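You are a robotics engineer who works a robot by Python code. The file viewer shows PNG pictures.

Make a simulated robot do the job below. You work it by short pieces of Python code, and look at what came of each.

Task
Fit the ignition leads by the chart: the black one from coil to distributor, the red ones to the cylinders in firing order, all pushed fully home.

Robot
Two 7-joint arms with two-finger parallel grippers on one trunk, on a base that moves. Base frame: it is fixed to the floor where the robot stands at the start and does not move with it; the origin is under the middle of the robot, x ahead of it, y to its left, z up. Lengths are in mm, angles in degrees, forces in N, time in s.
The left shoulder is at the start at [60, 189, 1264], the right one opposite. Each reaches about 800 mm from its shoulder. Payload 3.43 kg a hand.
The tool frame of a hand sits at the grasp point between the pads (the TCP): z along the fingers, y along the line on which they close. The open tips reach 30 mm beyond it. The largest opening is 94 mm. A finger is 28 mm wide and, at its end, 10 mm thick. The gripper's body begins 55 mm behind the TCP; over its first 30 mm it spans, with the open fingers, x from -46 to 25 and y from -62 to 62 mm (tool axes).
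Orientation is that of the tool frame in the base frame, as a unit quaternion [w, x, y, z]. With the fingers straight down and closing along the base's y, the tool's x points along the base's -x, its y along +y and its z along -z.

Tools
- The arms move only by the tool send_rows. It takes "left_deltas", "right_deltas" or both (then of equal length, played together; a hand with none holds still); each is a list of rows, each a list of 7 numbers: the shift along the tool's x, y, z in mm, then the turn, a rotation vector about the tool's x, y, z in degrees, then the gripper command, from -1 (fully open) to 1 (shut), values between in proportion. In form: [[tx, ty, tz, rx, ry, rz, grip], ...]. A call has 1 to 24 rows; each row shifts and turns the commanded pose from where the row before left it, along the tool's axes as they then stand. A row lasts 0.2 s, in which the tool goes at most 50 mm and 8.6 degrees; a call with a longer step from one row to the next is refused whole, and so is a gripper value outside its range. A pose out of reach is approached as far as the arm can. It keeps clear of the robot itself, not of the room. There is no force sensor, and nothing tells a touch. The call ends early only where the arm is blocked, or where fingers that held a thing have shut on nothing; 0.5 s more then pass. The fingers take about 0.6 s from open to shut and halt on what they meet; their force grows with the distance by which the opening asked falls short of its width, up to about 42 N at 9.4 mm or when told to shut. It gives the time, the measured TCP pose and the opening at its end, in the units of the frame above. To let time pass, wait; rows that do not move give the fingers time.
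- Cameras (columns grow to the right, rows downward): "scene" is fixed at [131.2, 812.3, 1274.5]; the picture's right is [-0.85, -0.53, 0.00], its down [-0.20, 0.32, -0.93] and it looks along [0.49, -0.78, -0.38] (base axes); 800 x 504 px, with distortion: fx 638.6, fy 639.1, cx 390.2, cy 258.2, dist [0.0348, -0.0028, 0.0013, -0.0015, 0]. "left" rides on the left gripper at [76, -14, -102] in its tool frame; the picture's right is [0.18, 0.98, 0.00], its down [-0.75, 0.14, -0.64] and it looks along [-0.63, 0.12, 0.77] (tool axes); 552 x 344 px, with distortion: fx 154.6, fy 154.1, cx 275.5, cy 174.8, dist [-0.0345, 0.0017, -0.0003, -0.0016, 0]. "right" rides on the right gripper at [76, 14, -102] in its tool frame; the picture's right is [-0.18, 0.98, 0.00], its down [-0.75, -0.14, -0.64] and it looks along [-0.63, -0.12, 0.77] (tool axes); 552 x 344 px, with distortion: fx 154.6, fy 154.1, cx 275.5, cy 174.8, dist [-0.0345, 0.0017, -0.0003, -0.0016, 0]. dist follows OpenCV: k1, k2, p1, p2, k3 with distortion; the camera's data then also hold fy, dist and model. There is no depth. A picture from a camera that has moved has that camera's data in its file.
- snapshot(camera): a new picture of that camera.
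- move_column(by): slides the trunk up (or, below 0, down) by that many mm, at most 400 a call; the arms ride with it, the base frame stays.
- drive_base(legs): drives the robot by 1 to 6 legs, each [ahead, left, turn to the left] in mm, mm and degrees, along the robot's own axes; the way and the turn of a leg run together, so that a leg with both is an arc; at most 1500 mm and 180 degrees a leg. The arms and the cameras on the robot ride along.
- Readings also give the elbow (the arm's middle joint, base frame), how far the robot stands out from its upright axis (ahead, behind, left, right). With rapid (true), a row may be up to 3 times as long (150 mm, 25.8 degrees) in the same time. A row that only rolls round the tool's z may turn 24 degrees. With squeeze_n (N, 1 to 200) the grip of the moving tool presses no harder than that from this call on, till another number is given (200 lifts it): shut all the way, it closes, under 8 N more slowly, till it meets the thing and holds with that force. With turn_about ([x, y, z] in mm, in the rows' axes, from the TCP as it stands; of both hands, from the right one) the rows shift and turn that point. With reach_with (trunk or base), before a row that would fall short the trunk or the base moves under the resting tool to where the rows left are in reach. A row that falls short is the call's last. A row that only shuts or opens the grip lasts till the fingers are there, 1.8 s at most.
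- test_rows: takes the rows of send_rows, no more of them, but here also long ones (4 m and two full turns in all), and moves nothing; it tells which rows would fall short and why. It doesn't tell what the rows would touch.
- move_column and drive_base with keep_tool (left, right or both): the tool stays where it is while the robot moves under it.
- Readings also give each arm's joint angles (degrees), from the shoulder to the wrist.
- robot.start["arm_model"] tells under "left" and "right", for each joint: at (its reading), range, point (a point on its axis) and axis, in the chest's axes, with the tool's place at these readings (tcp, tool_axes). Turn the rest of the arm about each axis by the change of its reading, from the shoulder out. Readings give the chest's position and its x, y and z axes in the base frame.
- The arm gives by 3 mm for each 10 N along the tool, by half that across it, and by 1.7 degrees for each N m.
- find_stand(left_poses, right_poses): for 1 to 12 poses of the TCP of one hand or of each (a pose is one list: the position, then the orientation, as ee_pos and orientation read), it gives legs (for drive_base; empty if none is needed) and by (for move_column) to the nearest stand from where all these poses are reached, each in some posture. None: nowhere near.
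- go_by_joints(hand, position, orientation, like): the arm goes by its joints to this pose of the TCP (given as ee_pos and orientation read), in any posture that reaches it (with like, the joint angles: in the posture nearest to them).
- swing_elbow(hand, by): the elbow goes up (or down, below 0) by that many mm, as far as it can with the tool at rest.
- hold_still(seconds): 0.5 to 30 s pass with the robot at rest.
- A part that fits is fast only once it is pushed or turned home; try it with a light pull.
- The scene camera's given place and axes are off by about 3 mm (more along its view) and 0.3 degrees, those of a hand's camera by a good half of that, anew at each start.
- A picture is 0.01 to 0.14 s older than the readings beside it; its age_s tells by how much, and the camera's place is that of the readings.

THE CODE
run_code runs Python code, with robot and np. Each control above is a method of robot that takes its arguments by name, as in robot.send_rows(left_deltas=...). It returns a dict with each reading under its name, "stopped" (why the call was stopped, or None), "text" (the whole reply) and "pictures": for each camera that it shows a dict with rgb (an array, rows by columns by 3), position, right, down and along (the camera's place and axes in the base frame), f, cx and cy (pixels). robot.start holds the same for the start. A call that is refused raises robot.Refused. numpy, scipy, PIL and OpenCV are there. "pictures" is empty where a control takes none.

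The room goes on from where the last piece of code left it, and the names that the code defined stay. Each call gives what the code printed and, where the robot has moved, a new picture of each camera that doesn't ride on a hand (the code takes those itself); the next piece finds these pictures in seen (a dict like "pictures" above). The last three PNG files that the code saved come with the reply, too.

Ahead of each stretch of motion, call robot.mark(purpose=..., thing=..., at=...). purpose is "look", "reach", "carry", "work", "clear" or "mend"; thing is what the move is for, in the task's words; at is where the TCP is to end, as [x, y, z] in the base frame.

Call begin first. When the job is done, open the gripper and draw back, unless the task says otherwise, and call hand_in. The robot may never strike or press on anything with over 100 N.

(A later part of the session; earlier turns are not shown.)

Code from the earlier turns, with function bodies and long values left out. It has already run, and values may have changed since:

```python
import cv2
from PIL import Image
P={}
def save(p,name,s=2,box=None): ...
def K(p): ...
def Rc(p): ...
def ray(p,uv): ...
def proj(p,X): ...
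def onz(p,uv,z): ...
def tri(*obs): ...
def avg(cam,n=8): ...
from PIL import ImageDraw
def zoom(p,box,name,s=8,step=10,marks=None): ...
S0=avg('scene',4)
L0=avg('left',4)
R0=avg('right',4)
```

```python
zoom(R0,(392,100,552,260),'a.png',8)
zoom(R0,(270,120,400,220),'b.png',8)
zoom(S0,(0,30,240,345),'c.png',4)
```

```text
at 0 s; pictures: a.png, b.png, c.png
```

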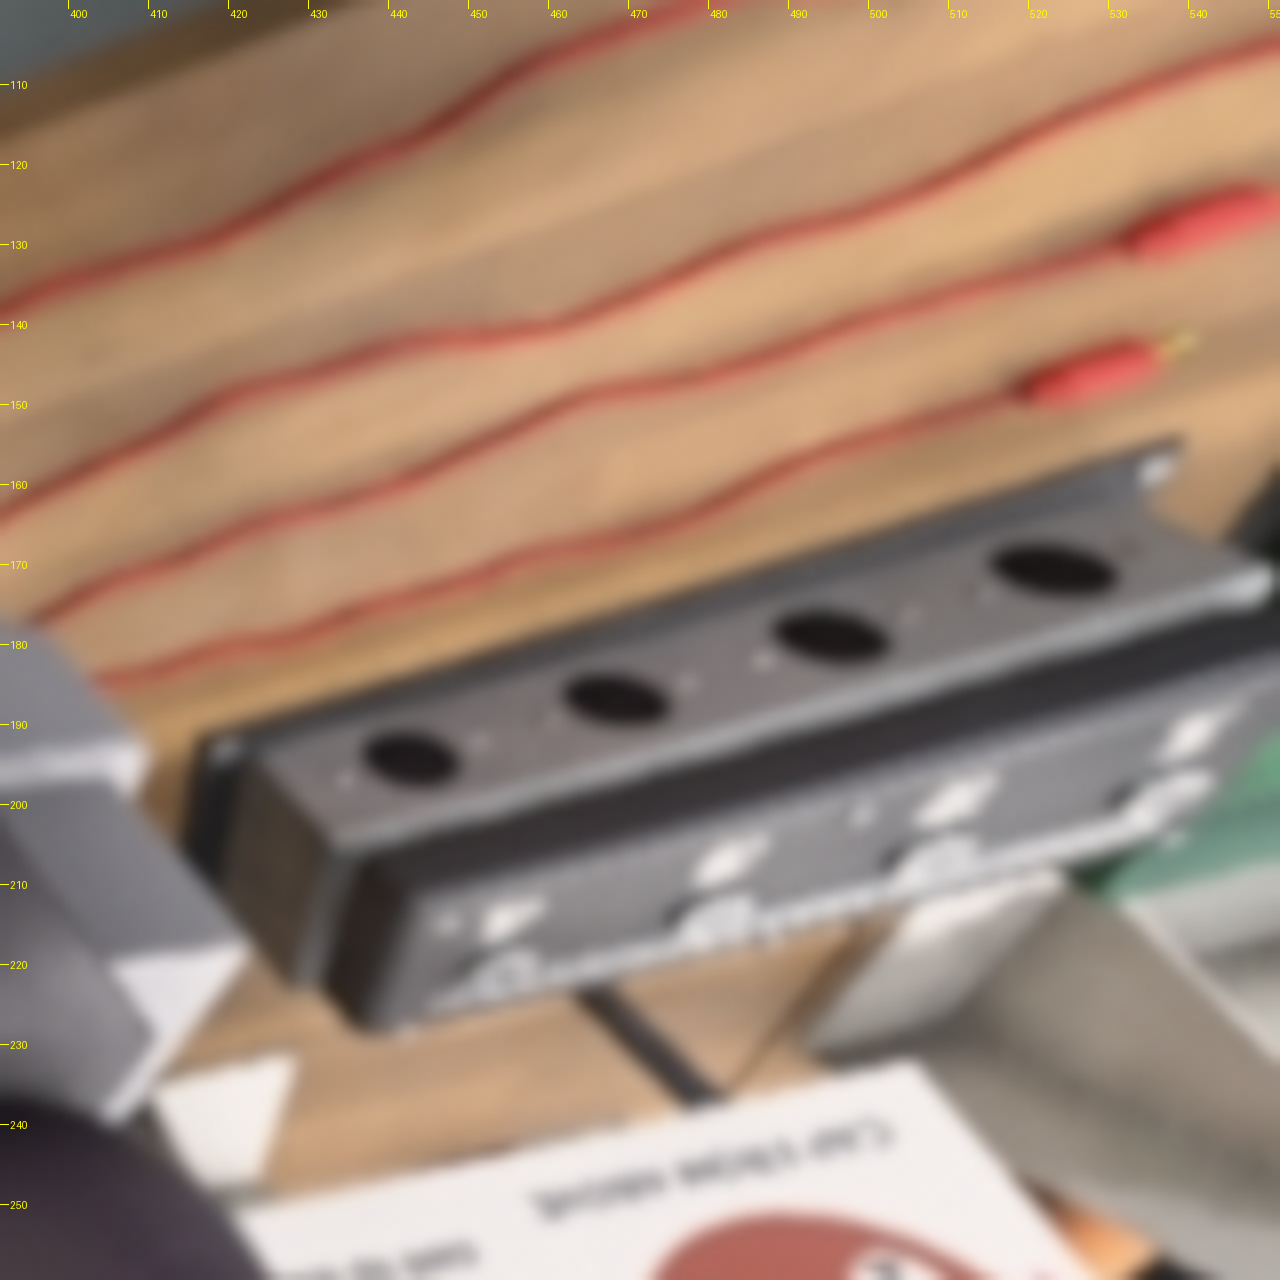

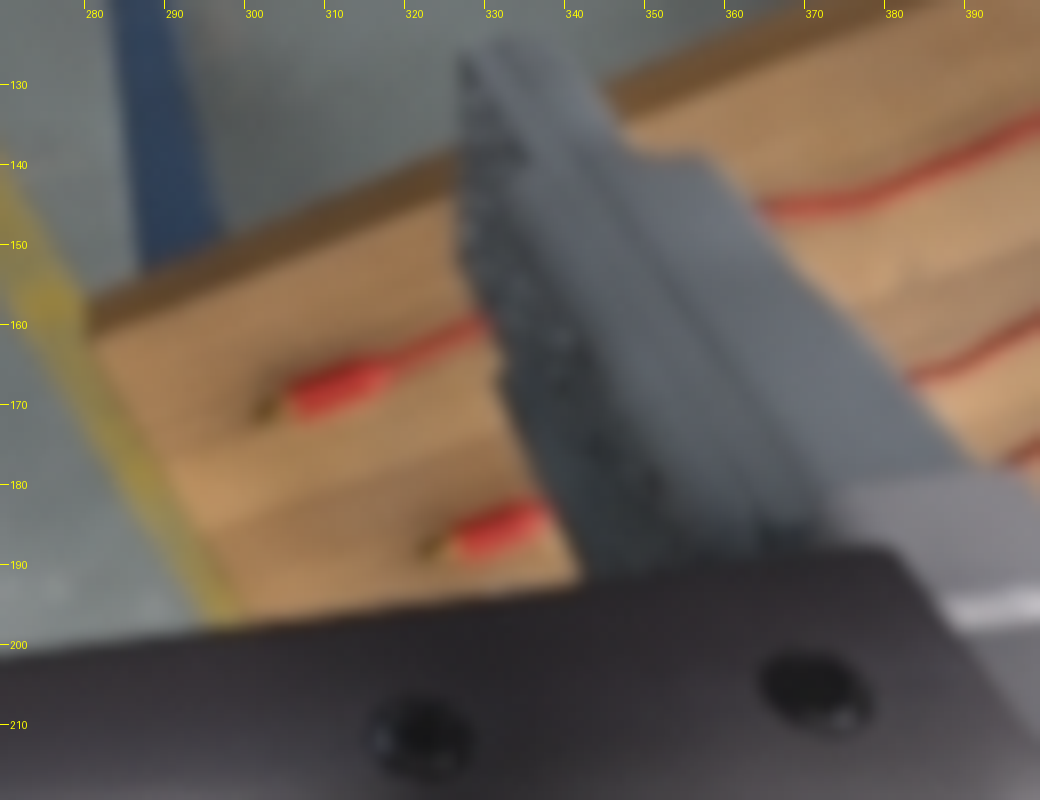

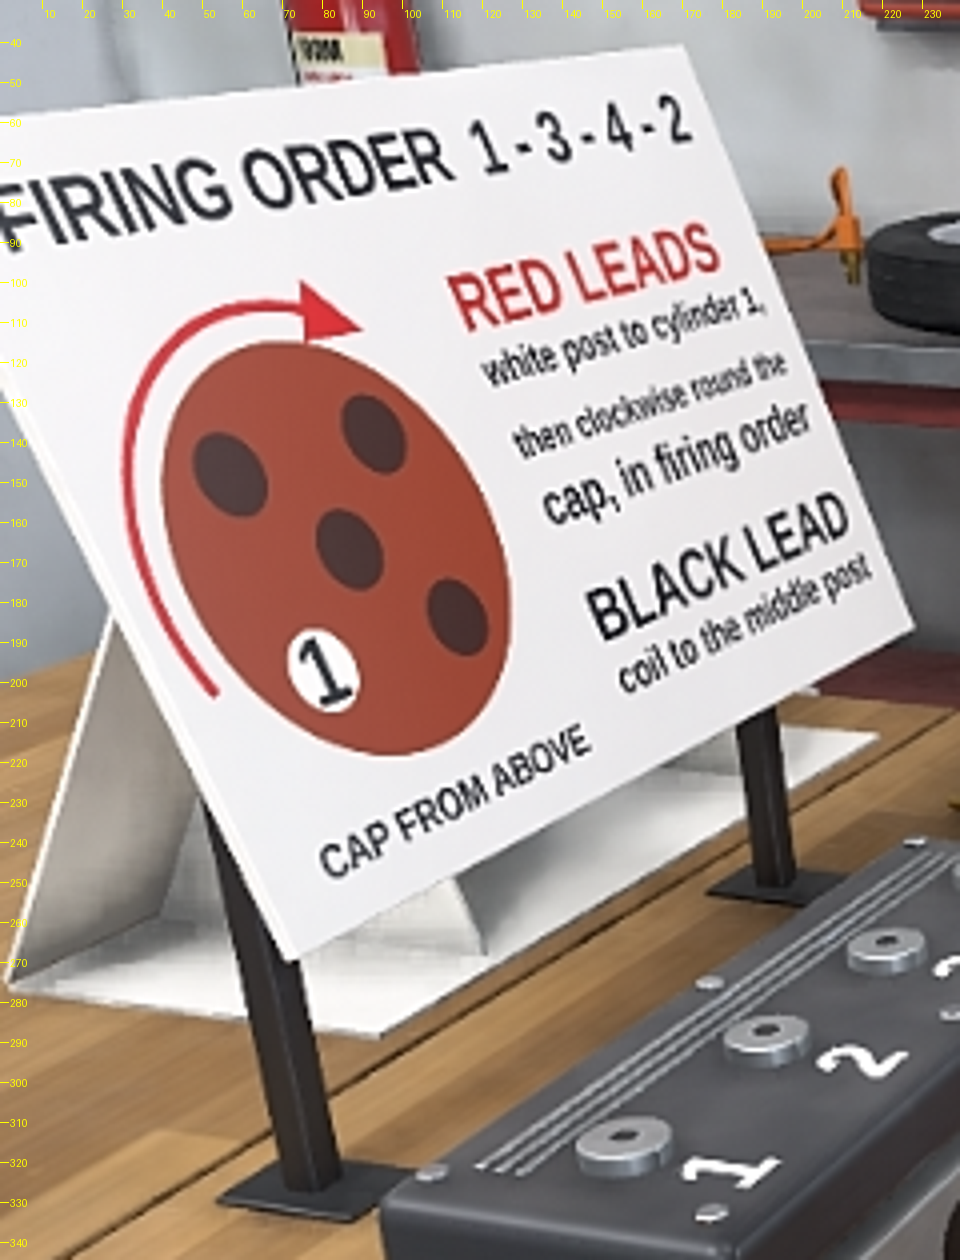

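```python
def zp(box,s,x,y): return (box[0]+x/s-.5,box[1]+y/s-.5)
sb=lambda x,y:zp((240,370),6,x,y)
sa=lambda x,y:zp((225,165),10,x,y)
sc=lambda x,y:zp((360,205),8,x,y)
se=lambda x,y:zp((60,230),6,x,y)
la=lambda x,y:zp((260,35),7,x,y)
lb=lambda x,y:zp((10,80),8,x,y)
ra=lambda x,y:zp((392,100),8,x,y)
rb=lambda x,y:zp((270,120),8,x,y)
F={
'Atip':[(S0,sb(141,258)),(L0,la(354,810)),(R0,ra(1192,340))],
'Btip':[(S0,sb(429,333)),(L0,la(381,660))],
'Ctip':[(S0,sb(694,538)),(L0,la(522,455))],
'Dtip':[(S0,sb(1217,493)),(L0,la(429,141))],
'Aface':[(S0,sb(173,214)),(L0,la(313,815))],
'Bface':[(S0,sb(457,286)),(L0,la(338,664))],
'Cface':[(S0,sb(716,481)),(L0,la(473,462))],
'Dface':[(S0,sb(1234,437)),(L0,la(371,150))],
'port1':[(S0,se(908,842)),(L0,la(278,1008)),(R0,ra(1053,569))],
'port2':[(S0,se(1092,658)),(L0,la(99,1021)),(R0,ra(831,636))],
'port3':[(S0,se(1246,502)),(L0,(748/3-.5,548/3-.5)),(R0,ra(616,699))],
'port4':[(S0,se(1379,368)),(L0,(675/3-.5,553/3-.5)),(R0,ra(411,759))],
'bolt':[(S0,se(793,1112)),(L0,la(396,955)),(R0,ra(1157,468))],
'tbolt':[(S0,se(707,617)),(L0,la(366,1147))],
'Ktip':[(S0,sc(966,486)),(L0,lb(692,189))],
'Kface':[(S0,sc(892,474)),(L0,lb(724,246))],
'corner':[(S0,sc(1422,240)),(R0,rb(92,340))],
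'coil':[(S0,sa(1050,96)),(L0,lb(853,1155))],
'coilbase':[(S0,sa(1303,597)),(L0,lb(912,900))],
'cyl4':[(S0,se(1123,96)),(R0,ra(515,970))],
'cyl3':[(S0,se(969,211)),(R0,ra(724,918))],
'cyl2':[(S0,se(789,345)),(R0,ra(943,860))],
'cyl1':[(S0,se(576,503)),(R0,ra(1172,795))],
'A2':[(S0,sc(347,185)),(L0,lb(720,718))],
'B2':[(S0,sc(531,212)),(L0,lb(632,610))],
'C2':[(S0,sc(748,290)),(L0,lb(580,440)),(R0,rb(500,530))],
'D2':[(S0,sc(1183,282)),(L0,lb(195,138)),(R0,rb(335,390))],
'chartBL':[(S0,(72,269)),(R0,ra(915,1062))],
}
for k,v in F.items(): print(k,*tri(*v))
```

```text
Atip [596.9 350.3 810.7] [4.1, 2.3, 2.2]
Btip [534.1 338.8 811.3] [2.9, 2.9]
Ctip [456.3 360.5 812.4] [2.7, 2.7]
Dtip [382.5 300.  813.1] [2.6, 2.6]
Aface [604.1 334.3 809.6] [3.0, 3.0]
Bface [539.  323.7 810.9] [3.1, 3.1]
Cface [461.8 345.4 812.2] [2.8, 2.8]
Dface [387.5 284.4 813.1] [2.3, 2.3]
port1 [689.3 342.1 833.6] [5.1, 3.2, 2.3]
port2 [711.5 265.1 833.8] [5.3, 3.3, 2.4]
port3 [734.  188.7 833.7] [5.8, 3.4, 2.6]
port4 [756.3 112.  833.8] [6.1, 3.8, 2.5]
bolt [667.1 396.1 808.4] [4.9, 2.9, 3.5]
tbolt [703.1 374.8 899.4] [3.5, 3.5]
Ktip [ 560.2 -187.4  819.5] [3.8, 3.8]
Kface [ 578.1 -187.4  818.3] [4.3, 4.3]
corner [ 540.  -435.9  801.4] [6.5, 6.5]
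coil [ 936.  -236.2  919.7] [7.8, 7.8]
coilbase [ 901.  -274.1  806.3] [5.2, 5.2]
cyl4 [822.1 134.8 905.8] [4.3, 4.3]
cyl3 [800.4 210.7 905.7] [3.6, 3.6]
cyl2 [778.1 287.1 905.5] [3.4, 3.4]
cyl1 [755.1 363.8 905.1] [3.7, 3.7]
A2 [ 790.9 -298.8  812.5] [5.7, 5.7]
B2 [ 734.8 -299.5  816.2] [5.4, 5.4]
C2 [ 659.6 -279.4  813.5] [7.5, 3.3, 4.8]
D2 [ 570.1 -346.   812.9] [7.0, 2.9, 4.4]
chartBL [922.5 361.  925.7] [3.8, 3.8]
at 0 s; pictures: none, as the robot has not moved
```

```python
from scipy.optimize import least_squares
from scipy.spatial.transform import Rotation as Rot, Slerp
S0['cam']='scene';L0['cam']='left';R0['cam']='right'
CAL={c:np.zeros(6) for c in('scene','left','right')}
def cor(p,cal=None):
    c=(cal or CAL)[p['cam']]; R=Rc(p); q=dict(p)
    q['position']=np.array(p['position'])+R@c[:3]
    R2=R@Rot.from_rotvec(np.radians(c[3:6])).as_matrix()
    q['right'],q['down'],q['along']=R2.T; return q
W={k:1. for k in F}
for k in ['coil','cyl1','cyl2','cyl3','cyl4','A2','B2','C2','D2','corner','coilbase','chartBL']: W[k]=.4
def BA(F,W):
    names=list(F); X0=np.array([tri(*[(cor(p),uv) for p,uv in F[k]])[0] for k in names])
    cams=list(CAL)
    def res(x):
        cal={c:x[6*i:6*i+6] for i,c in enumerate(cams)}; X=x[18:].reshape(-1,3); r=[]
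        for c in cams:
            s=np.array([3,3,5,.3,.3,.3]) if c=='scene' else np.array([1.6,1.6,2,.25,.25,.2])
            r+=list(cal[c]/s)
        cache={}
        for k,Xk in zip(names,X):
            for p,uv in F[k]:
                if id(p) not in cache: cache[id(p)]=cor(p,cal)
                r+=list((proj(cache[id(p)],Xk)[0]-uv)/.4*W.get(k,1))
        return np.array(r)
    s=least_squares(res,np.r_[np.concatenate([CAL[c] for c in cams]),X0.ravel()],loss='soft_l1')
    for i,c in enumerate(cams): CAL[c]=s.x[6*i:6*i+6]
    return dict(zip(names,s.x[18:].reshape(-1,3))),s
X,s=BA(F,W)
with np.printoptions(precision=2): print(CAL, s.cost)
for k,v in F.items(): print(k,*tri(*[(cor(p),uv) for p,uv in v]))
Sc=cor(S0)
print('K2 tip,face,back',onz(Sc,sa(120,660),811),onz(Sc,sa(180,665),811),onz(Sc,sa(355,685),811))
print('dist plate',onz(Sc,sa(990,1098),806),onz(Sc,sa(1168,893),806))
for z in (900,910,920):
    print(z,[onz(Sc,sa(*q),z) for q in [(808,453),(888,514),(612,485),(730,398),(997,425)]])
# top-down map
xs=np.arange(1200,250,-1.);ys=np.arange(550,-550,-1.)
G=np.stack(np.meshgrid(xs,ys,indexing='ij'),-1).reshape(-1,2)
def top(p,z):
    uv=proj(p,np.c_[G,np.full(len(G),z)]).reshape(len(xs),len(ys),2).astype(np.float32)
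    im=Image.fromarray(cv2.remap(p['rgb'],uv[...,0],uv[...,1],cv2.INTER_CUBIC)); d=ImageDraw.Draw(im)
    for x in range(300,1200,100): d.text((0,1200-x-5),'- %d'%x,fill='yellow')
    for y in range(-500,550,100): d.text((550-y,0),'| %d'%y,fill='yellow')
    return im
top(Sc,810).save('a.png');top(cor(L0),810).save('b.png')
zoom(S0,(350,0,540,225),'c.png',6)
```

```text
{'scene': array([-0.32,  0.46,  0.64, -0.29,  0.34, -0.05]), 'left': array([ 0.09, -0.22, -0.4 , -0.09,  0.12, -0.02]), 'right': array([-0.02,  0.26,  0.16, -0.1 , -0.06, -0.03])} 4.973677025755791
Atip [596.  350.2 808.8] [0.4, 0.2, 0.3]
Btip [531.9 339.2 809. ] [0.2, 0.2]
Ctip [454.1 361.1 809.9] [0.0, 0.0]
Dtip [380.1 300.5 809.7] [0.2, 0.2]
Aface [601.7 334.6 807.6] [0.5, 0.5]
Bface [536.8 324.1 808.4] [0.1, 0.1]
Cface [459.6 346.  809.5] [0.1, 0.1]
Dface [385.1 284.8 809.5] [0.1, 0.1]
port1 [688.1 341.6 832. ] [0.3, 0.5, 0.3]
port2 [710.3 264.6 832.1] [0.1, 0.3, 0.2]
port3 [732.7 188.  831.9] [0.3, 0.4, 0.2]
port4 [754.9 111.3 831.9] [0.3, 0.7, 0.5]
bolt [666.1 395.8 806.8] [0.4, 1.1, 1.1]
tbolt [699.7 374.7 898.3] [0.0, 0.0]
Ktip [ 562.6 -200.8  807.4] [0.3, 0.3]
Kface [ 580.6 -200.2  806.5] [0.2, 0.2]
corner [ 536.4 -437.   798.3] [0.8, 0.8]
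coil [ 924.4 -228.3  920. ] [2.2, 2.2]
coilbase [ 895.3 -272.1  804. ] [0.9, 0.9]
cyl4 [818.9 132.1 903.4] [0.1, 0.1]
cyl3 [797.7 208.  903.2] [0.2, 0.2]
cyl2 [775.8 284.4 903. ] [0.2, 0.2]
cyl1 [753.1 361.3 902.6] [0.4, 0.4]
A2 [ 791.5 -305.1  805.4] [0.1, 0.1]
B2 [ 737.9 -310.7  806.4] [0.1, 0.1]
C2 [ 658.  -280.5  810.9] [0.8, 1.3, 1.0]
D2 [ 568.6 -347.3  810. ] [0.7, 1.1, 0.5]
chartBL [919.8 357.9 923.1] [0.1, 0.1]
K2 tip,face,back [1068.7  -89.8  811. ] [1056.   -94.3  811. ] [1017.1 -104.7  811. ]
dist plate [784.8 -15.8 806. ] [ 815.  -111.8  806. ]
900 [array([861., -66., 900.]), array([826.7, -46.2, 900. ]), array([879.4, -32.2, 900. ]), array([894.5, -84.1, 900. ]), array([841.6, -98.1, 900. ])]
910 [array([841.5, -42.5, 910. ]), array([808.1, -23.3, 910. ]), array([859.4,  -9.6, 910. ]), array([874.1, -60.1, 910. ]), array([822.6, -73.8, 910. ])]
920 [array([822., -19., 920.]), array([789.6,  -0.3, 920. ]), array([839.4,  13. , 920. ]), array([853.7, -36.2, 920. ]), array([803.7, -49.4, 920. ])]
at 0 s; pictures: a.png, b.png, c.png
```

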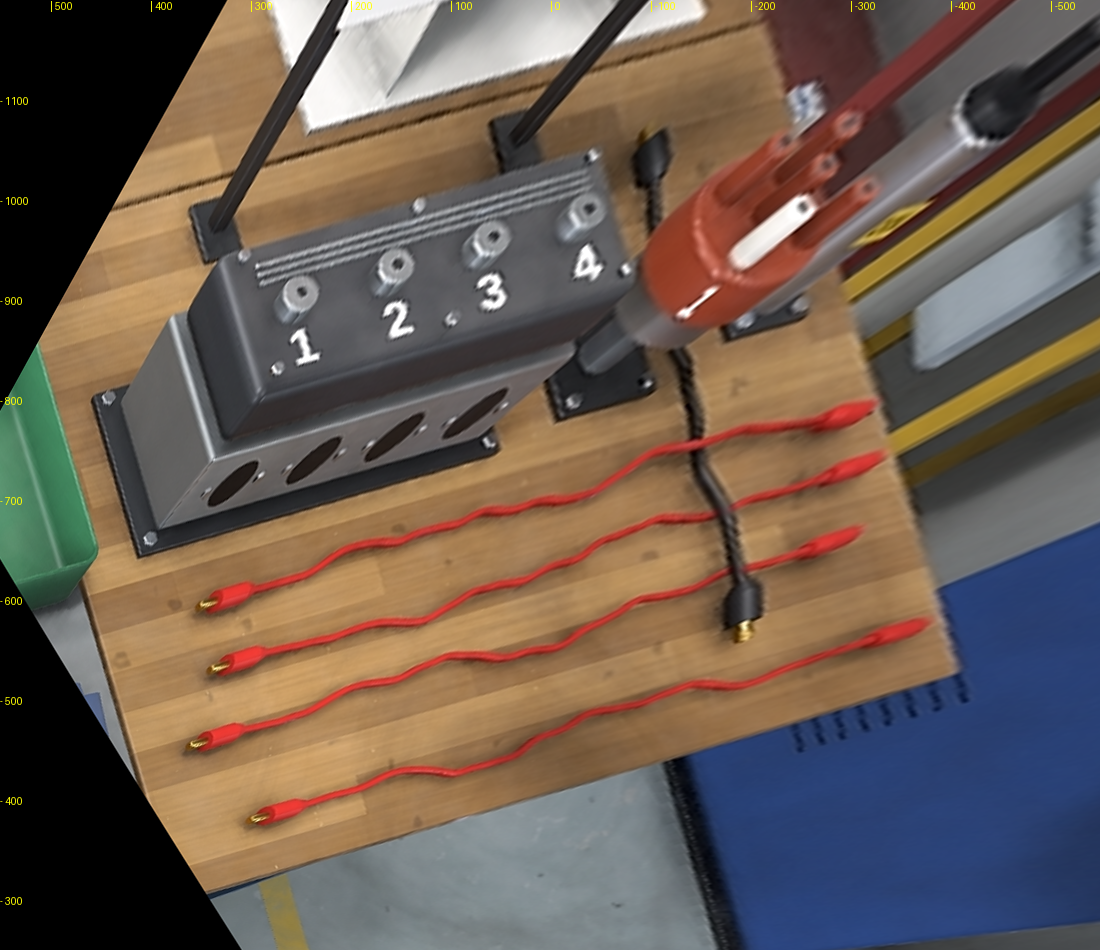

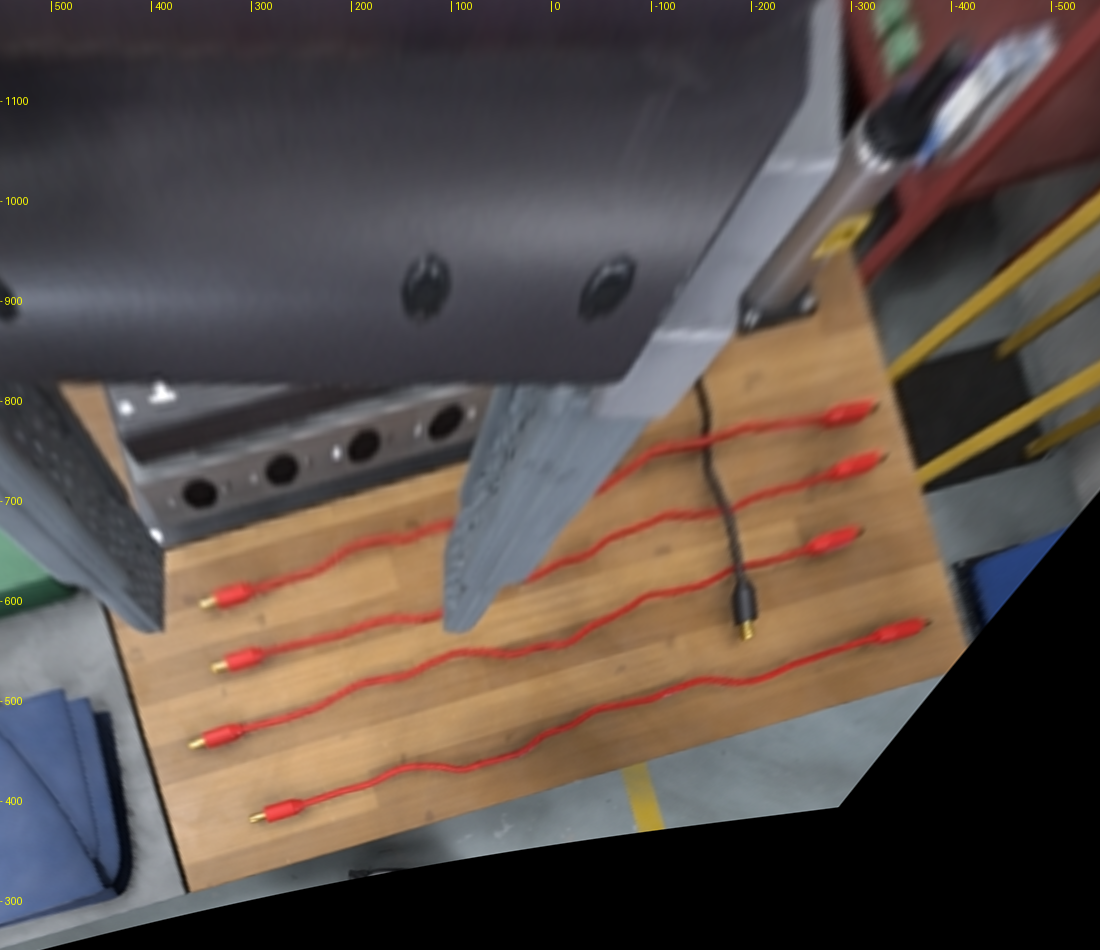

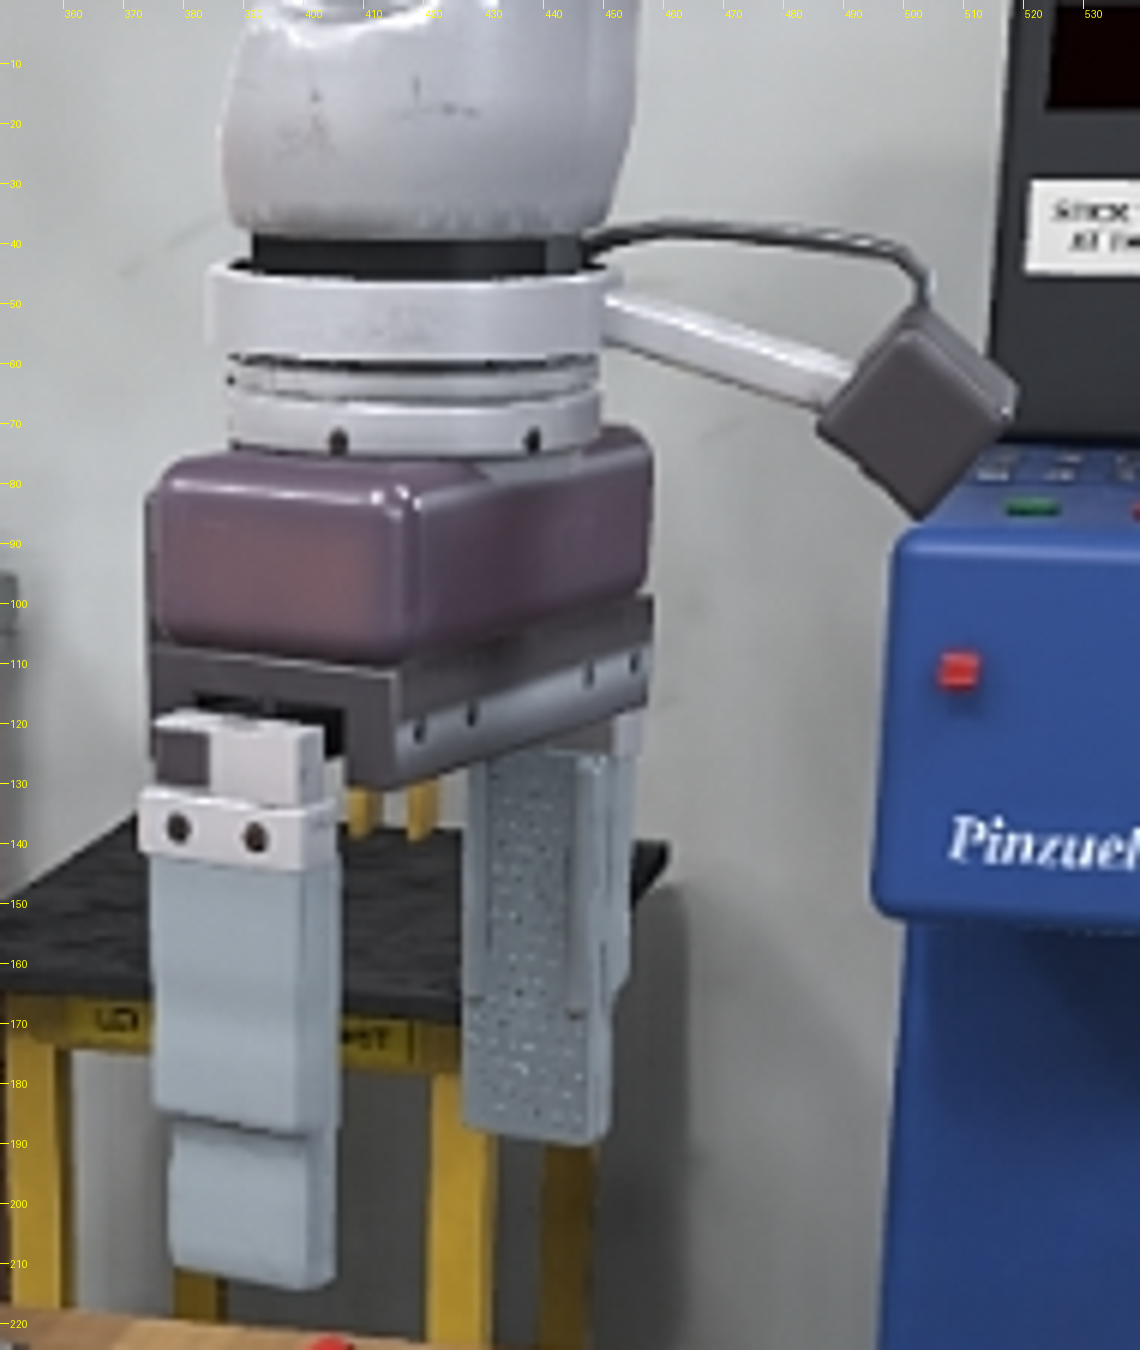

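```python
def q2R(q): return Rot.from_quat([q[1],q[2],q[3],q[0]]).as_matrix()
def R2q(R):
    q=Rot.from_matrix(R).as_quat(); return [float(q[3]),float(q[0]),float(q[1]),float(q[2])]
TA=np.radians(16.1);U=np.array([np.cos(TA),np.sin(TA),0]);V=np.array([-np.sin(TA),np.cos(TA),0]);Z=np.array([0,0,1.])
uvz=lambda p:np.array([np.dot(p,U),np.dot(p,V),p[2]])
xyz=lambda u,v,z:u*U+v*V+z*Z
print('chart BR',uvz(onz(Sc,(228.3,186.6),923)),'BL',uvz(X['chartBL']))
o,d=ray(Sc,(170.5,40.5));vv=uvz(onz(Sc,(228.3,186.6),923))[1];print('chart TR',uvz(o+d*(vv-o@V)/(d@V)))
Rr=cor(R0)
for z in(0,100,200,300): print('base',z,[onz(Rr,(a/3,b/3),z) for a,b in[(945,40),(1000,82),(1170,40),(945,85)]],onz(cor(L0),(830/3,20/3),z))
print('legs',uvz(onz(Rr,(853/3,305/3),0)),uvz(onz(Rr,(1195/3,140/3),0)),'corner',uvz(X['corner']))
st=robot.start
pl=np.array(st['left_ee_pos']);Rl=q2R(st['left_orientation'])
def onplane_tool(p,uv,pos,R,ax,val):
    o,d=ray(p,uv);o=R.T@(o-pos);d=R.T@d;return o+d*(val-o[ax])/d[ax]
sg=lambda x,y:zp((350,0),6,x,y)
for q in[(463,1132),(596,1144),(465,995),(586,1014),(468,770),(578,757)]: print('far pad',onplane_tool(Sc,sg(*q),pl,Rl,1,-47))
for q in[(172,1268),(305,1290),(170,1140),(300,1160)]: print('near outer',onplane_tool(Sc,sg(*q),pl,Rl,1,57))
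for q in[(920,520),(818,425),(1018,400),(920,305)]: print('cam',onplane_tool(Sc,sg(*q),pl,Rl,1,0))
pts=[pl+Rl@np.array([x,y,z]) for x in(-14,14) for y in(-57,-47,47,57) for z in(30,0)]
zoom(S0,(350,90,480,225),'a.png',8,marks=proj(Sc,pts))
zoom(L0,(150,110,390,230),'b.png',6,marks=proj(cor(L0),pts))
zoom(S0,(620,0,800,260),'c.png',4)
```

```text
chart BR [ 979.3 -328.7  923. ] BL [983.   88.7 923.2]
chart TR [1065.9 -328.7 1188.7]
base 0 [array([ 145. , -159.6,    0. ]), array([221.7, -58.9,   0. ]), array([210.6, 252.9,   0. ]), array([ 208.5, -162.6,    0. ])] [205.  185.2   0. ]
base 100 [array([ 154.8, -180. ,  100. ]), array([225. , -87.8, 100. ]), array([214.9, 197.8, 100. ]), array([ 212.9, -182.7,  100. ])] [220.4 187.2 100. ]
base 200 [array([ 164.6, -200.4,  200. ]), array([ 228.4, -116.6,  200. ]), array([219.1, 142.8, 200. ]), array([ 217.4, -202.8,  200. ])] [235.7 189.1 200. ]
base 300 [array([ 174.3, -220.8,  300. ]), array([ 231.7, -145.5,  300. ]), array([223.4,  87.7, 300. ]), array([ 221.8, -223. ,  300. ])] [251.1 191.1 300. ]
legs [ 439.7 -539.5    0. ] [454.4 222.1   0. ] corner [ 394.4 -568.6  798.5]
far pad [-11.1 -47.   29.2]
far pad [ 17.9 -47.   27.1]
far pad [-11.4 -47.    1.9]
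far pad [ 14.7 -47.    2. ]
far pad [-11.9 -47.  -41.4]
far pad [ 11.1 -47.  -46.2]
near outer [-11.9  57.   28.1]
near outer [15.2 57.  27.3]
near outer [-12.1  57.    5. ]
near outer [14.  57.   4.4]
cam [ 94.4   0.  -99.8]
cam [  75.9    0.  -113.3]
cam [ 109.2    0.  -118.9]
cam [  91.9    0.  -132.2]
at 0 s; pictures: a.png, b.png, c.png
```

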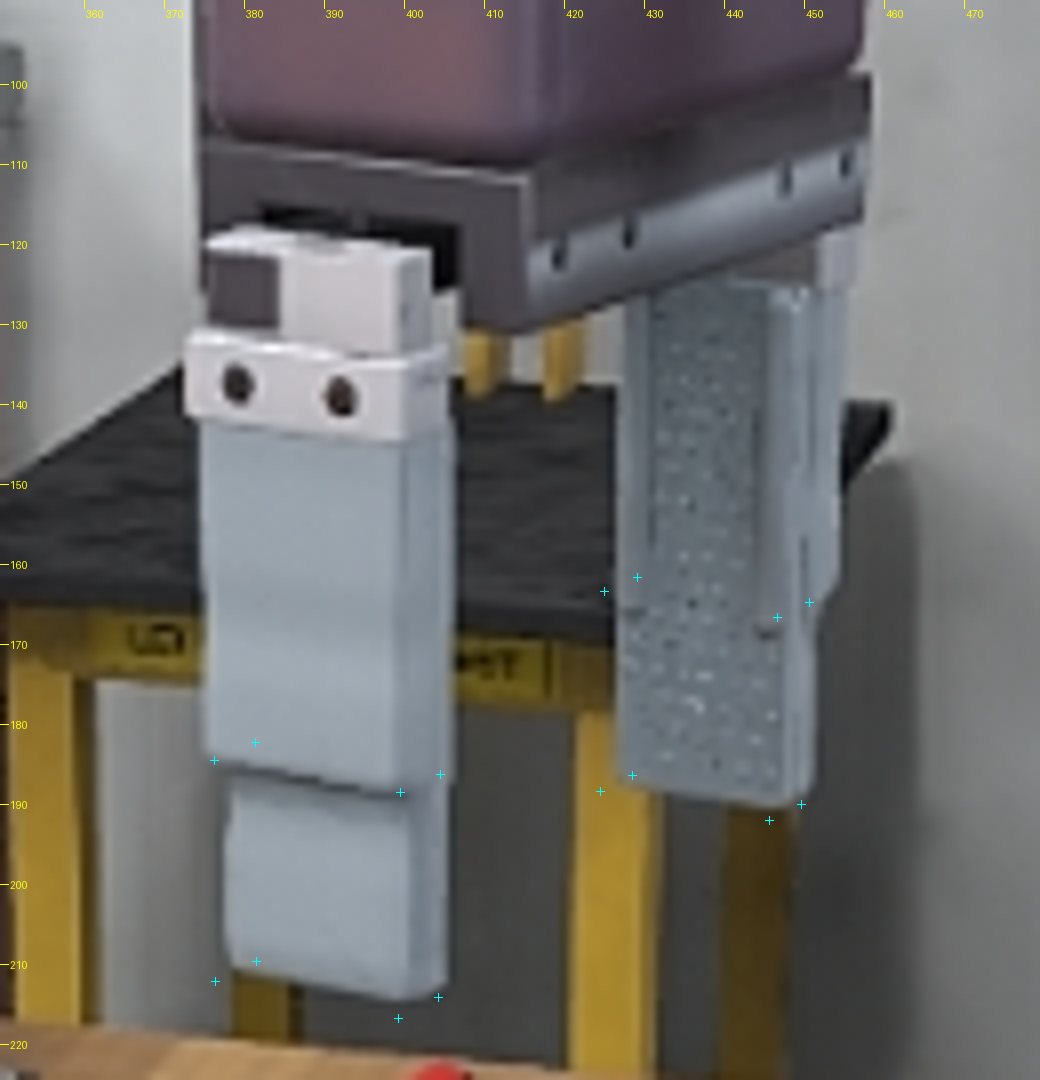

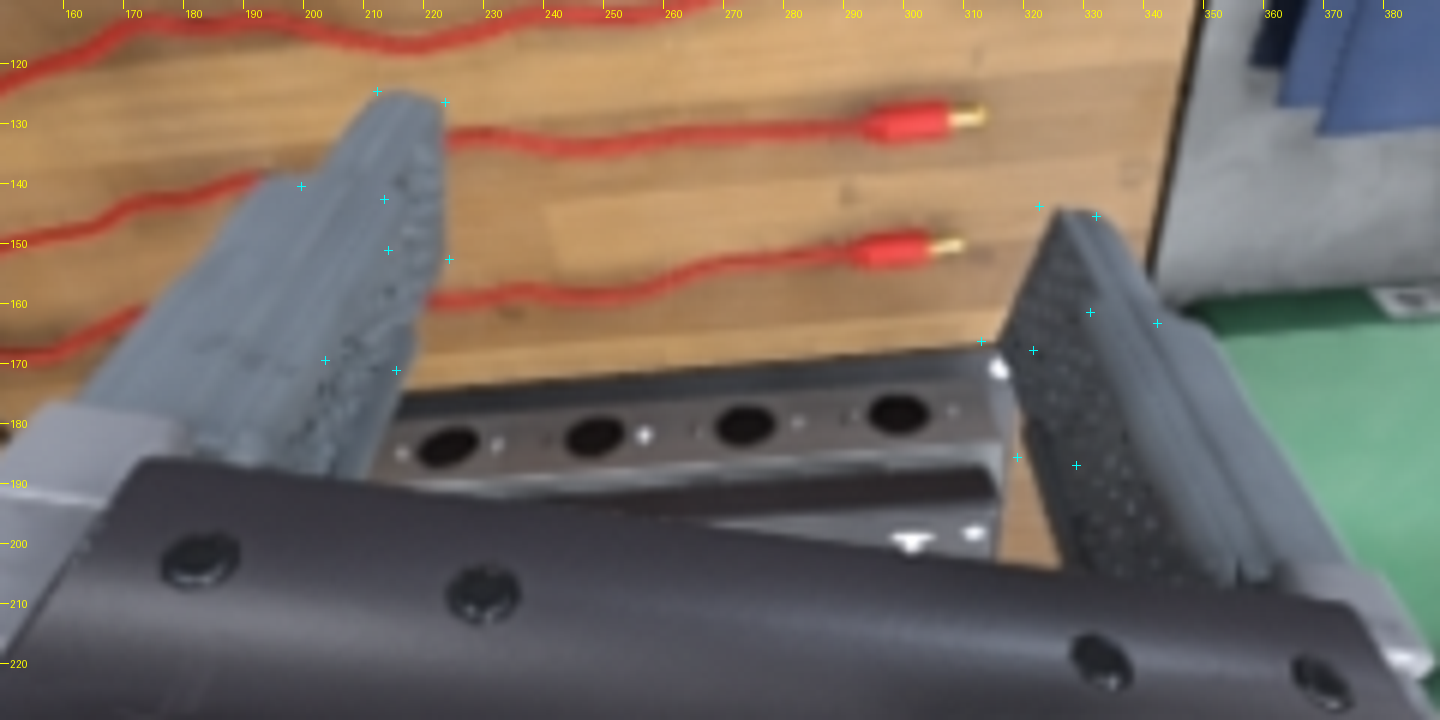

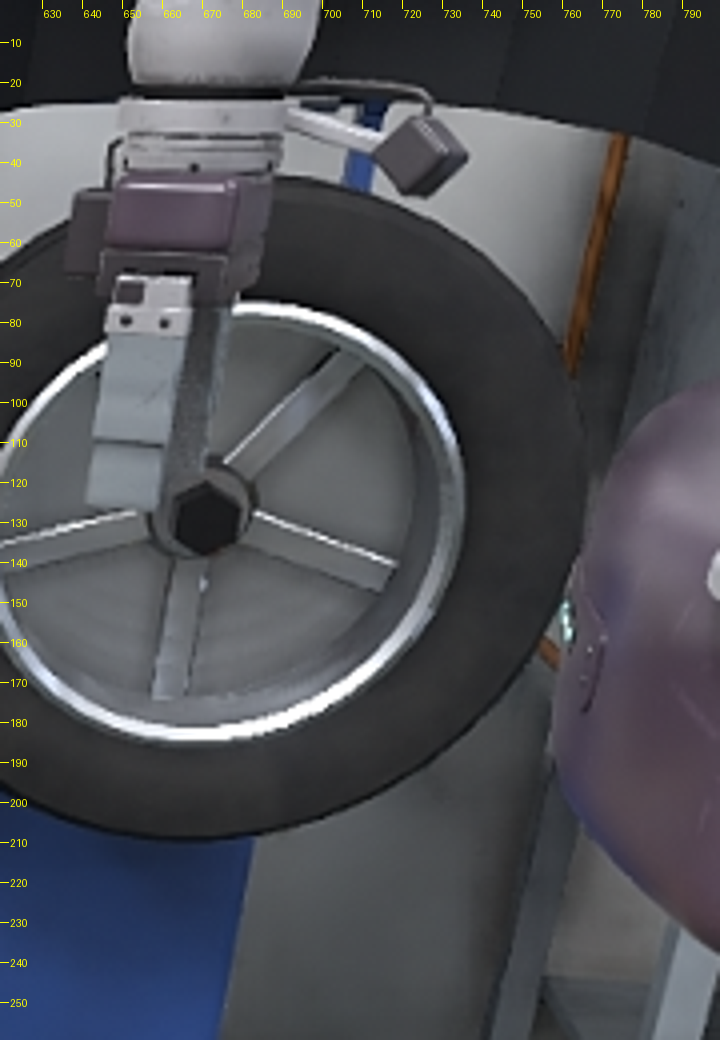

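```python
r=robot.test_rows(left_deltas=[[0,0,10,0,0,0,-1]]);print(r)
r=robot.snapshot(camera='left');print(r['text'])
AM=robot.start['arm_model']
def fk(h,q,full=False):
    m=AM[h];R=np.eye(3);t=np.zeros(3);pts=[]
    for i in range(7):
        p=np.array(m['point'][i]);a=np.array(m['axis'][i]);a=a/np.linalg.norm(a)
        pts.append(R@p+t)
        Ri=cv2.Rodrigues(a*np.radians(q[i]-m['at'][i]))[0]
        t=R@(p-Ri@p)+t;R=R@Ri
    T=R@np.array(m['tcp'])+t;RT=R@np.array(m['tool_axes']).T
    return (T,RT,np.array(pts)) if full else (T,RT)
def Rz(a): a=np.radians(a);return np.array([[np.cos(a),-np.sin(a),0],[np.sin(a),np.cos(a),0],[0,0,1]])
def ik(h,pos,R,chest,q0,wq=.02):
    c,Rch=chest;p=Rch.T@(np.array(pos)-c);Rt=Rch.T@R;rg=np.array(AM[h]['range'])
    lo,hi=rg[:,0]+3,rg[:,1]-3;q0=np.clip(q0,lo+.01,hi-.01)
    def f(q):
        T,RT=fk(h,q);return np.r_[T-p,np.degrees(cv2.Rodrigues(RT@Rt.T)[0][:,0])*4,(q-q0)*wq]
    s=least_squares(f,q0,bounds=(lo,hi),max_nfev=60);return s.x,float(np.linalg.norm(s.fun[:6]))
for h in('left','right'): print(h,fk(h,np.zeros(7),True))
# pick: pin points at azimuth az (base deg), fingers th deg below the pin direction, camera on pin side
def Rpick(az,th):
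    a=np.array([np.cos(np.radians(az)),np.sin(np.radians(az)),0]);t=np.radians(th)
    z=np.cos(t)*a-np.sin(t)*Z;x=np.sin(t)*a+np.cos(t)*Z;return np.array([x,np.cross(z,x),z]).T
def Rins(az,th):
    a=np.array([np.cos(np.radians(az)),np.sin(np.radians(az)),0]);t=np.radians(th)
    z=np.sin(t)*a-np.cos(t)*Z;x=-np.cos(t)*a-np.sin(t)*Z;return np.array([x,np.cross(z,x),z]).T
```

```text
{'stopped': None, 'text': 'every row is in reach', 'every row is in reach': '', 'pictures': {}}
taken
left (array([ 56.7, 190. , 793.3]), array([[ 1., -0., -0.],
       [ 0.,  1.,  0.],
       [ 0., -0.,  1.]]), array([[ 58.2, 189.5, -99.6],
       [ 58. , 189.6,   0.4],
       [ 57.8, 189.6, 159.1],
       [ 92.2, 189.7, 317.9],
       [ 57.4, 189.8, 404.4],
       [ 57.1, 189.9, 588.3],
       [ 56.9, 189.9, 658.3]]))
right (array([  56.8, -187.6,  793.5]), array([[ 1., -0., -0.],
       [ 0.,  1.,  0.],
       [ 0., -0.,  1.]]), array([[  58.2, -188.2,  -99.4],
       [  58. , -188.1,    0.6],
       [  57.8, -188. ,  159.3],
       [  92.2, -187.9,  318.2],
       [  57.4, -187.8,  404.7],
       [  57.2, -187.7,  588.5],
       [  57. , -187.7,  658.5]]))
at 0 s; pictures: scene
```

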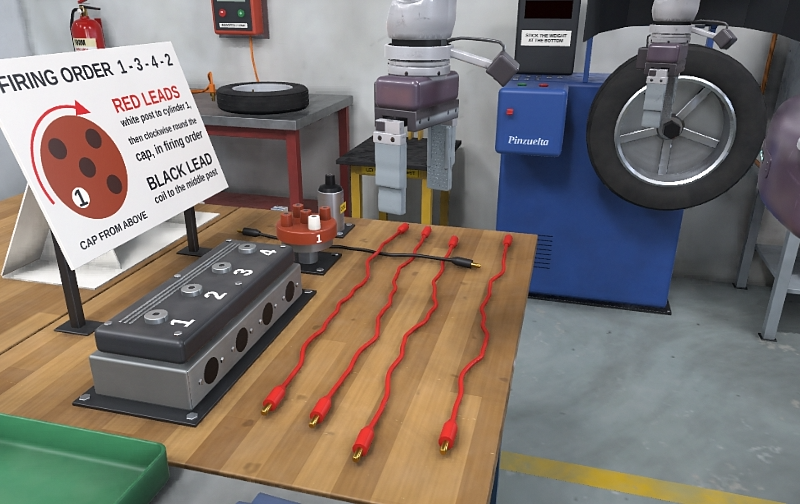

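```python
Lc=cor(L0)
zp0=808.3
PL={}
def setplug(k,face,back): 
    a=face-back;a[2]=0;a/=np.linalg.norm(a);PL[k]=(face,np.degrees(np.arctan2(a[1],a[0])))
for k,t,f,b in[('A1',(354,810),(313,815),(222,820)),('B1',(381,660),(338,664),(238,672)),('C1',(522,455),(473,462),(355,474)),('D1',(429,141),(371,150),(232,164))]:
    t,f,b=[onz(Lc,la(*q),zp0) for q in(t,f,b)];setplug(k,f,b);print(k,np.linalg.norm(t-f),np.linalg.norm(b-f))
for k,t,b in[('A2',(655,717),(785,717)),('B2',(563,615),(705,601)),('C2',(508,448),(660,428)),('D2',(108,148),(285,128)),('K1',(692,189),(808,378))]:
    t,b=[onz(Lc,lb(*q),zp0) for q in(t,b)];setplug(k,t+(b-t)/np.linalg.norm(b-t)*17,b);print(k,np.linalg.norm(t-b))
setplug('K2',onz(Sc,sa(180,665),zp0),onz(Sc,sa(355,685),zp0))
for k in PL: print(k,PL[k][0],round(PL[k][1],1),uvz(PL[k][0]))
SK={k:onz(Sc,sa(*q),907) for k,q in zip(['PC','P1','P3','P4','P2'],[(808,453),(888,514),(612,485),(730,398),(997,425)])}
SK['coil']=onz(Sc,sa(1050,96),920)
for i in range(1,5): SK['cyl%d'%i]=X['cyl%d'%i]
def face_tool(th,depth=7.,s=20.):
    t=np.radians(th);a=np.array([np.sin(t),0,np.cos(t)]);up=np.array([np.cos(t),0,-np.sin(t)])
    return np.array([-13,0,29.5])+depth*up+s*a,a
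def pickpose(k,th=50):
    R=Rpick(PL[k][1],th);return PL[k][0]-R@face_tool(th)[0],R
def inspose(k,az,th=50,h=0):
    R=Rins(az,th);return SK[k]+h*Z-R@face_tool(th)[0],R
def follow(h,poses,chest,q,n=8):
    out=[];p0,Ra=fk(h,q);p0=chest[0]+chest[1]@p0;Ra=chest[1]@Ra
    for name,(p1,Rb) in poses:
        sl=Slerp([0,1],Rot.from_matrix([Ra,Rb]));em=0
        for t in np.linspace(0,1,n+1)[1:]:
            q,e=ik(h,p0+(p1-p0)*t+Z*60*np.sin(np.pi*t),sl(t).as_matrix(),chest,q,.05);em=max(em,e)
        print(h,name,np.round(q),round(e,1),round(em,1));p0,Ra=p1,Rb
    return q
Rd=lambda az:Rins(az,0)
for (u,v,hd,z) in[(205,-200,16,1150)]:
    ch=(xyz(u,v,z),Rz(hd));print(ch[0])
    follow('left',[('A2',pickpose('A2')),('P1',inspose('P1',-15)),('A1',pickpose('A1')),('c1',inspose('cyl1',35)),('B2',pickpose('B2')),('P3',inspose('P3',-40)),('B1',pickpose('B1')),('c3',inspose('cyl3',16)),('C1',pickpose('C1')),('c4',inspose('cyl4',10)),('D1',pickpose('D1')),('c2',inspose('cyl2',22))],ch,np.array(AM['left']['at']))
    follow('right',[('K2',pickpose('K2')),('coil',inspose('coil',10)),('K1',pickpose('K1',62)),('PC',inspose('PC',28,62)),('C2',pickpose('C2')),('P4',inspose('P4',65)),('D2',pickpose('D2')),('P2',inspose('P2',30))],ch,np.array(AM['right']['at']))
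```

```text
A1 16.85363996459956 37.58934909905247
B1 16.051655027595952 37.50048673543834
C1 16.24510165053312 39.43695371866703
D1 16.553542240378043 39.9508447791655
A2 57.55874922031865
B2 64.39437186704792
C2 63.49469495361081
D2 65.25719696560695
K1 60.40909934311561
A1 [601.8 334.6 808.3] 104.4 [671.  154.6 808.3]
B1 [537.  324.1 808.3] 105.8 [605.8 162.5 808.3]
C1 [459.8 346.4 808.3] 106.8 [537.8 205.4 808.3]
D1 [385.2 285.1 808.3] 106.0 [449.2 167.1 808.3]
A2 [ 790.2 -312.8  808.3] -79.5 [ 672.5 -519.7  808.3]
B2 [ 739.3 -321.8  808.3] -74.3 [ 621.1 -514.2  808.3]
C2 [ 663.9 -298.4  808.3] -73.8 [ 555.1 -470.8  808.3]
D2 [ 573.8 -366.7  808.3] -76.7 [ 449.6 -511.5  808.3]
K1 [ 579.3 -197.5  808.3] -172.4 [ 501.8 -350.4  808.3]
K2 [1061.4  -99.6  808.3] 15.0 [ 992.2 -390.   808.3]
[ 252.4 -135.3 1150. ]
left A2 [-39.  86.   1.  42.  56.  40.  83.] 0.1 0.1
left P1 [-23.  41.  22.  97. -12. -31.   5.] 0.0 0.4
left A1 [  1.  71.  -9. 104. -77.  41. -20.] 0.0 56.6
left c1 [  11.   66.  -23.  117. -161.   30.  169.] 13.8 13.8
left B2 [-44.  85. -18.  80.  83.  28.  59.] 0.0 3.6
left P3 [ -12.   73.  -23.   97.  101.   33. -135.] 0.0 0.2
left B1 [  2.  68.  -9. 119. -91.  40.  -2.] 0.1 0.1
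left c3 [ -1.  64. -21. 122.   2. -35.  -1.] 0.0 1.6
left C1 [  11.   64.   -2.  128.   67.  -43. -164.] 0.0 1.5
left c4 [-10.  64. -21. 121.   6. -33.  -2.] 0.0 2.5
left D1 [   5.   64.    8.  141.   54.  -52. -137.] 0.0 0.6
left c2 [  8.  55.  -3. 112.  -2. -34.   1.] 0.0 0.4
right K2 [  -1.   98.  -12.   36.  -10.   17. -169.] 7.6 7.6
right coil [   1.   59.  -12.  120. -161.   43. -169.] 105.4 105.4
right K1 [  -9.   65.  -12.  124. -161.  -29. -169.] 62.3 104.9
right PC [ -20.   68.  -23.  128. -161.   52. -169.] 85.9 85.9
right C2 [-126.   67.   92.  105. -161.   50. -164.] 212.5 292.2
right P4 [-126.   -3.   92.  144. -103.   52. -139.] 382.4 382.4
right D2 [-119.   41.   92.  111. -161.   26. -169.] 145.5 340.1
right P2 [-126.   -1.   92.  144. -101.   52. -118.] 304.5 304.5
at 0 s; pictures: none, as the robot has not moved
```

```python
def Ry(a): a=np.radians(a);return np.array([[np.cos(a),0,np.sin(a)],[0,1,0],[-np.sin(a),0,np.cos(a)]])
wrap=lambda a:(np.array(a)+180)%360-180
RG=np.array(AM['left']['range'])
def aik(h,pos,R,chest,marg=3,step=3):
    c,Rch=chest;p=Rch.T@(np.array(pos)-c);Rt=Rch.T@R
    w=p-205*Rt[:,2]-np.array([58,189.6 if h=='left' else -188.1,.5])
    az=np.degrees(np.arctan2(w[1],w[0]));r=np.hypot(w[0],w[1]);out=[]
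    l1=158.7;l2=np.hypot(34.6,158.8);a2=np.degrees(np.arctan2(34.6,158.8))
    for ph in np.arange(40,200,step):
        f=Ry(ph)@np.array([-34.7,0,270.4]);ex,ez=r-f[0],w[2]-f[2];d=np.hypot(ex,ez)
        cc=(d*d-l1*l1-l2*l2)/(2*l1*l2)
        if abs(cc)>1: continue
        for sg_ in(1,-1):
            b=sg_*np.arccos(cc);j2=np.degrees(np.arctan2(ex,ez)-np.arctan2(l2*np.sin(b),l1+l2*np.cos(b)));j3=np.degrees(b)-a2;j4=ph-j2-j3
            M=(Rz(az)@Ry(ph)).T@Rt
            j6=np.degrees(np.arccos(np.clip(M[2,2],-1,1)));j5=np.degrees(np.arctan2(M[1,2],M[0,2]));j7=np.degrees(np.arctan2(M[2,1],-M[2,0]))
            for (a,bb,cq) in((j5,j6,j7),(wrap(j5+180),-j6,wrap(j7+180))):
                q=np.array([az,j2,j3,j4,a,bb,cq],float)
                q=q*SG[h]
                if np.all(q>RG[:,0]+marg) and np.all(q<RG[:,1]-marg): out.append(q)
    return np.array(out)
SG={}
for h in('left','right'):
    s_=[]
    for i in range(7):
        q=np.zeros(7);q[i]=10;rv=Rot.from_matrix(fk(h,q)[1]@fk(h,np.zeros(7))[1].T).as_rotvec();s_.append(np.sign(rv[np.argmax(abs(rv))]))
    SG[h]=np.array(s_)
print(SG)
def show(h,name,pose,ch):
    Q=aik(h,*pose,ch)
    if not len(Q): print(h,name,'NONE');return
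    for s_ in(1,-1):
        q=Q[Q[:,5]*s_>0]
        if len(q): print(h,name,s_,len(q),np.round(q[0]),np.round(q[-1]))
ch=(xyz(215,-290,1150),Rz(18));print(ch[0])
LP=[('A2',pickpose('A2')),('P1',inspose('P1',-5)),('A1',pickpose('A1')),('c1',inspose('cyl1',40)),('B2',pickpose('B2')),('P3',inspose('P3',-35)),('B1',pickpose('B1')),('c3',inspose('cyl3',24)),('C1',pickpose('C1')),('c4',inspose('cyl4',16)),('D1',pickpose('D1')),('c2',inspose('cyl2',30))]
RP=[('K2',pickpose('K2')),('coil',inspose('coil',16)),('K1',pickpose('K1',62)),('K1_55',pickpose('K1',55)),('PC',inspose('PC',35,62)),('C2',pickpose('C2')),('P4',inspose('P4',65)),('D2',pickpose('D2')),('P2',inspose('P2',35))]
for n,p in LP: show('left',n,p,ch)
for n,p in RP: show('right',n,p,ch)
print('wheel',tri((Sc,(672,129)),(Rr,(0,203))),'balancer foot',onz(Rr,(283/3,362/3),0),onz(Rr,(512/3,550/3),0))
```

```text
{'left': array([ 1.,  1.,  1.,  1., -1.,  1., -1.]), 'right': array([-1.,  1.,  1.,  1.,  1.,  1.,  1.])}
[ 287. -219. 1150.]
left A2 1 7 [-34.  59.  59.   8.  53.  47.  81.] [-34.  71.  10.  63.  70.  38.  57.]
left A2 -1 7 [ -34.   59.   59.    8. -127.  -47.  -99.] [ -34.   71.   10.   63. -110.  -38. -123.]
left P1 -1 9 [-17.   3.  89.  53. -18. -16.  13.] [-17.  48.   5. 116.  -7. -39.   2.]
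left A1 1 10 [ 11.  34.  92.  10. -56.  48. -64.] [ 11.  59.  17.  87. -84.  39. -27.]
left A1 -1 10 [ 11.  34.  92.  10. 124. -48. 116.] [ 11.  59.  17.  87.  96. -39. 153.]
left c1 1 1 [ 21.  21.  89.  20. -90.   1.  90.] [ 21.  21.  89.  20. -90.   1.  90.]
left c1 -1 9 [ 21.  21.  89.  20.  90.  -1. -90.] [ 21.  47.  20.  88.   2. -24.  -1.]
left B2 1 9 [-38.  42.  83.   8.  60.  37.  79.] [-38.  60.  20.  77.  95.  32.  37.]
left B2 -1 9 [ -38.   42.   83.    8. -120.  -37. -101.] [ -38.   60.   20.   77.  -85.  -32. -143.]
left P3 1 10 [ -4.  28.  87.   8.  66.  39. -97.] [  -4.   54.    7.   89.  102.   36. -142.]
left P3 -1 10 [  -4.   28.   87.    8. -114.  -39.   83.] [ -4.  54.   7.  89. -78. -36.  38.]
left B1 1 9 [ 15.  21.  91.  40. -71.  41. -46.] [  15.   57.   14.  104. -101.   39.   -8.]
left B1 -1 8 [ 15.  21.  91.  40. 109. -41. 134.] [ 15.  48.  31.  93.  83. -38. 168.]
left c3 -1 9 [ 6. 10. 90. 39.  0. -9. -0.] [  6.  47.  12. 104.   0. -33.  -0.]
left C1 1 9 [ 26.  14.  91.  56. -91.  35. -32.] [  26.   56.   14.  114. -121.   42.    5.]
left C1 -1 5 [ 26.  14.  91.  56.  89. -35. 148.] [ 26.  29.  61.  81.  72. -37. 168.]
left c4 -1 8 [ -2.  10.  86.  46.   0. -12.  -0.] [ -2.  43.  19. 102.   0. -33.  -0.]
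left D1 1 8 [  28.    4.   92.   82. -118.   39.   -3.] [  28.   41.   42.  116. -135.   52.   21.]
left D1 -1 4 [  28.   24.   66.  100.   51.  -46. -168.] [  28.   41.   42.  116.   45.  -52. -159.]
left c2 -1 9 [ 15.  14.  89.  33. -19.  -6.  17.] [ 15.  48.  12. 100.  -4. -30.   2.]
right K2 1 4 [  -7.   89.   18.    7.  -15.   26. -159.] [  -7.   89.    4.   31.  -22.   18. -151.]
right K2 -1 2 [ -7.  87.  12.  22. 161. -20.  26.] [ -7.  89.   4.  31. 158. -18.  29.]
right coil -1 9 [ 3.  3. 91. 45. -4. -9.  3.] [  3.  41.  15. 107.  -1. -33.   0.]
right K1 1 6 [-16.  24.  71.  63.  16.  50.  13.] [-16.  52.  16. 104.  21.  35.   6.]
right K1_55 1 3 [-14.  42.  43.  78.  18.  51.   9.] [-14.  57.  13.  99.  20.  45.   6.]
right PC -1 8 [-19.  14.  86.  52.   4. -33.  -2.] [-19.  48.  18. 106.   3. -54.  -0.]
right C2 1 7 [-29.  22.  78.  64. -46.  51. -19.] [-29.  55.  16. 110. -60.  39.   1.]
right C2 -1 5 [-29.  15.  91.  50. 138. -55. 156.] [-29.  30.  62.  77. 130. -46. 167.]
right P4 1 10 [  -2.   23.   91.   14.   71.   35. -100.] [  -2.   52.    9.   93.  111.   35. -148.]
right P4 -1 10 [  -2.   23.   91.   14. -109.  -35.   80.] [ -2.  52.   9.  93. -69. -35.  32.]
right D2 1 8 [-33.   7.  89.  82. -50.  41.  -2.] [-33.  44.  36. 118. -76.  31.  29.]
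right D2 -1 4 [ -33.   27.   62.  101.  117.  -35. -166.] [ -33.   44.   36.  118.  104.  -31. -151.]
right P2 -1 9 [-17.  -0.  92.  53.  -0. -15.   0.] [-17.  40.  18. 111.  -0. -39.   0.]
wheel (array([  467.4, -1480.7,   860. ]), [9.6, 9.6]) balancer foot [  409.2 -1914.7     0. ] [ 1149.6 -1709.6     0. ]
at 0 s; pictures: none, as the robot has not moved
```

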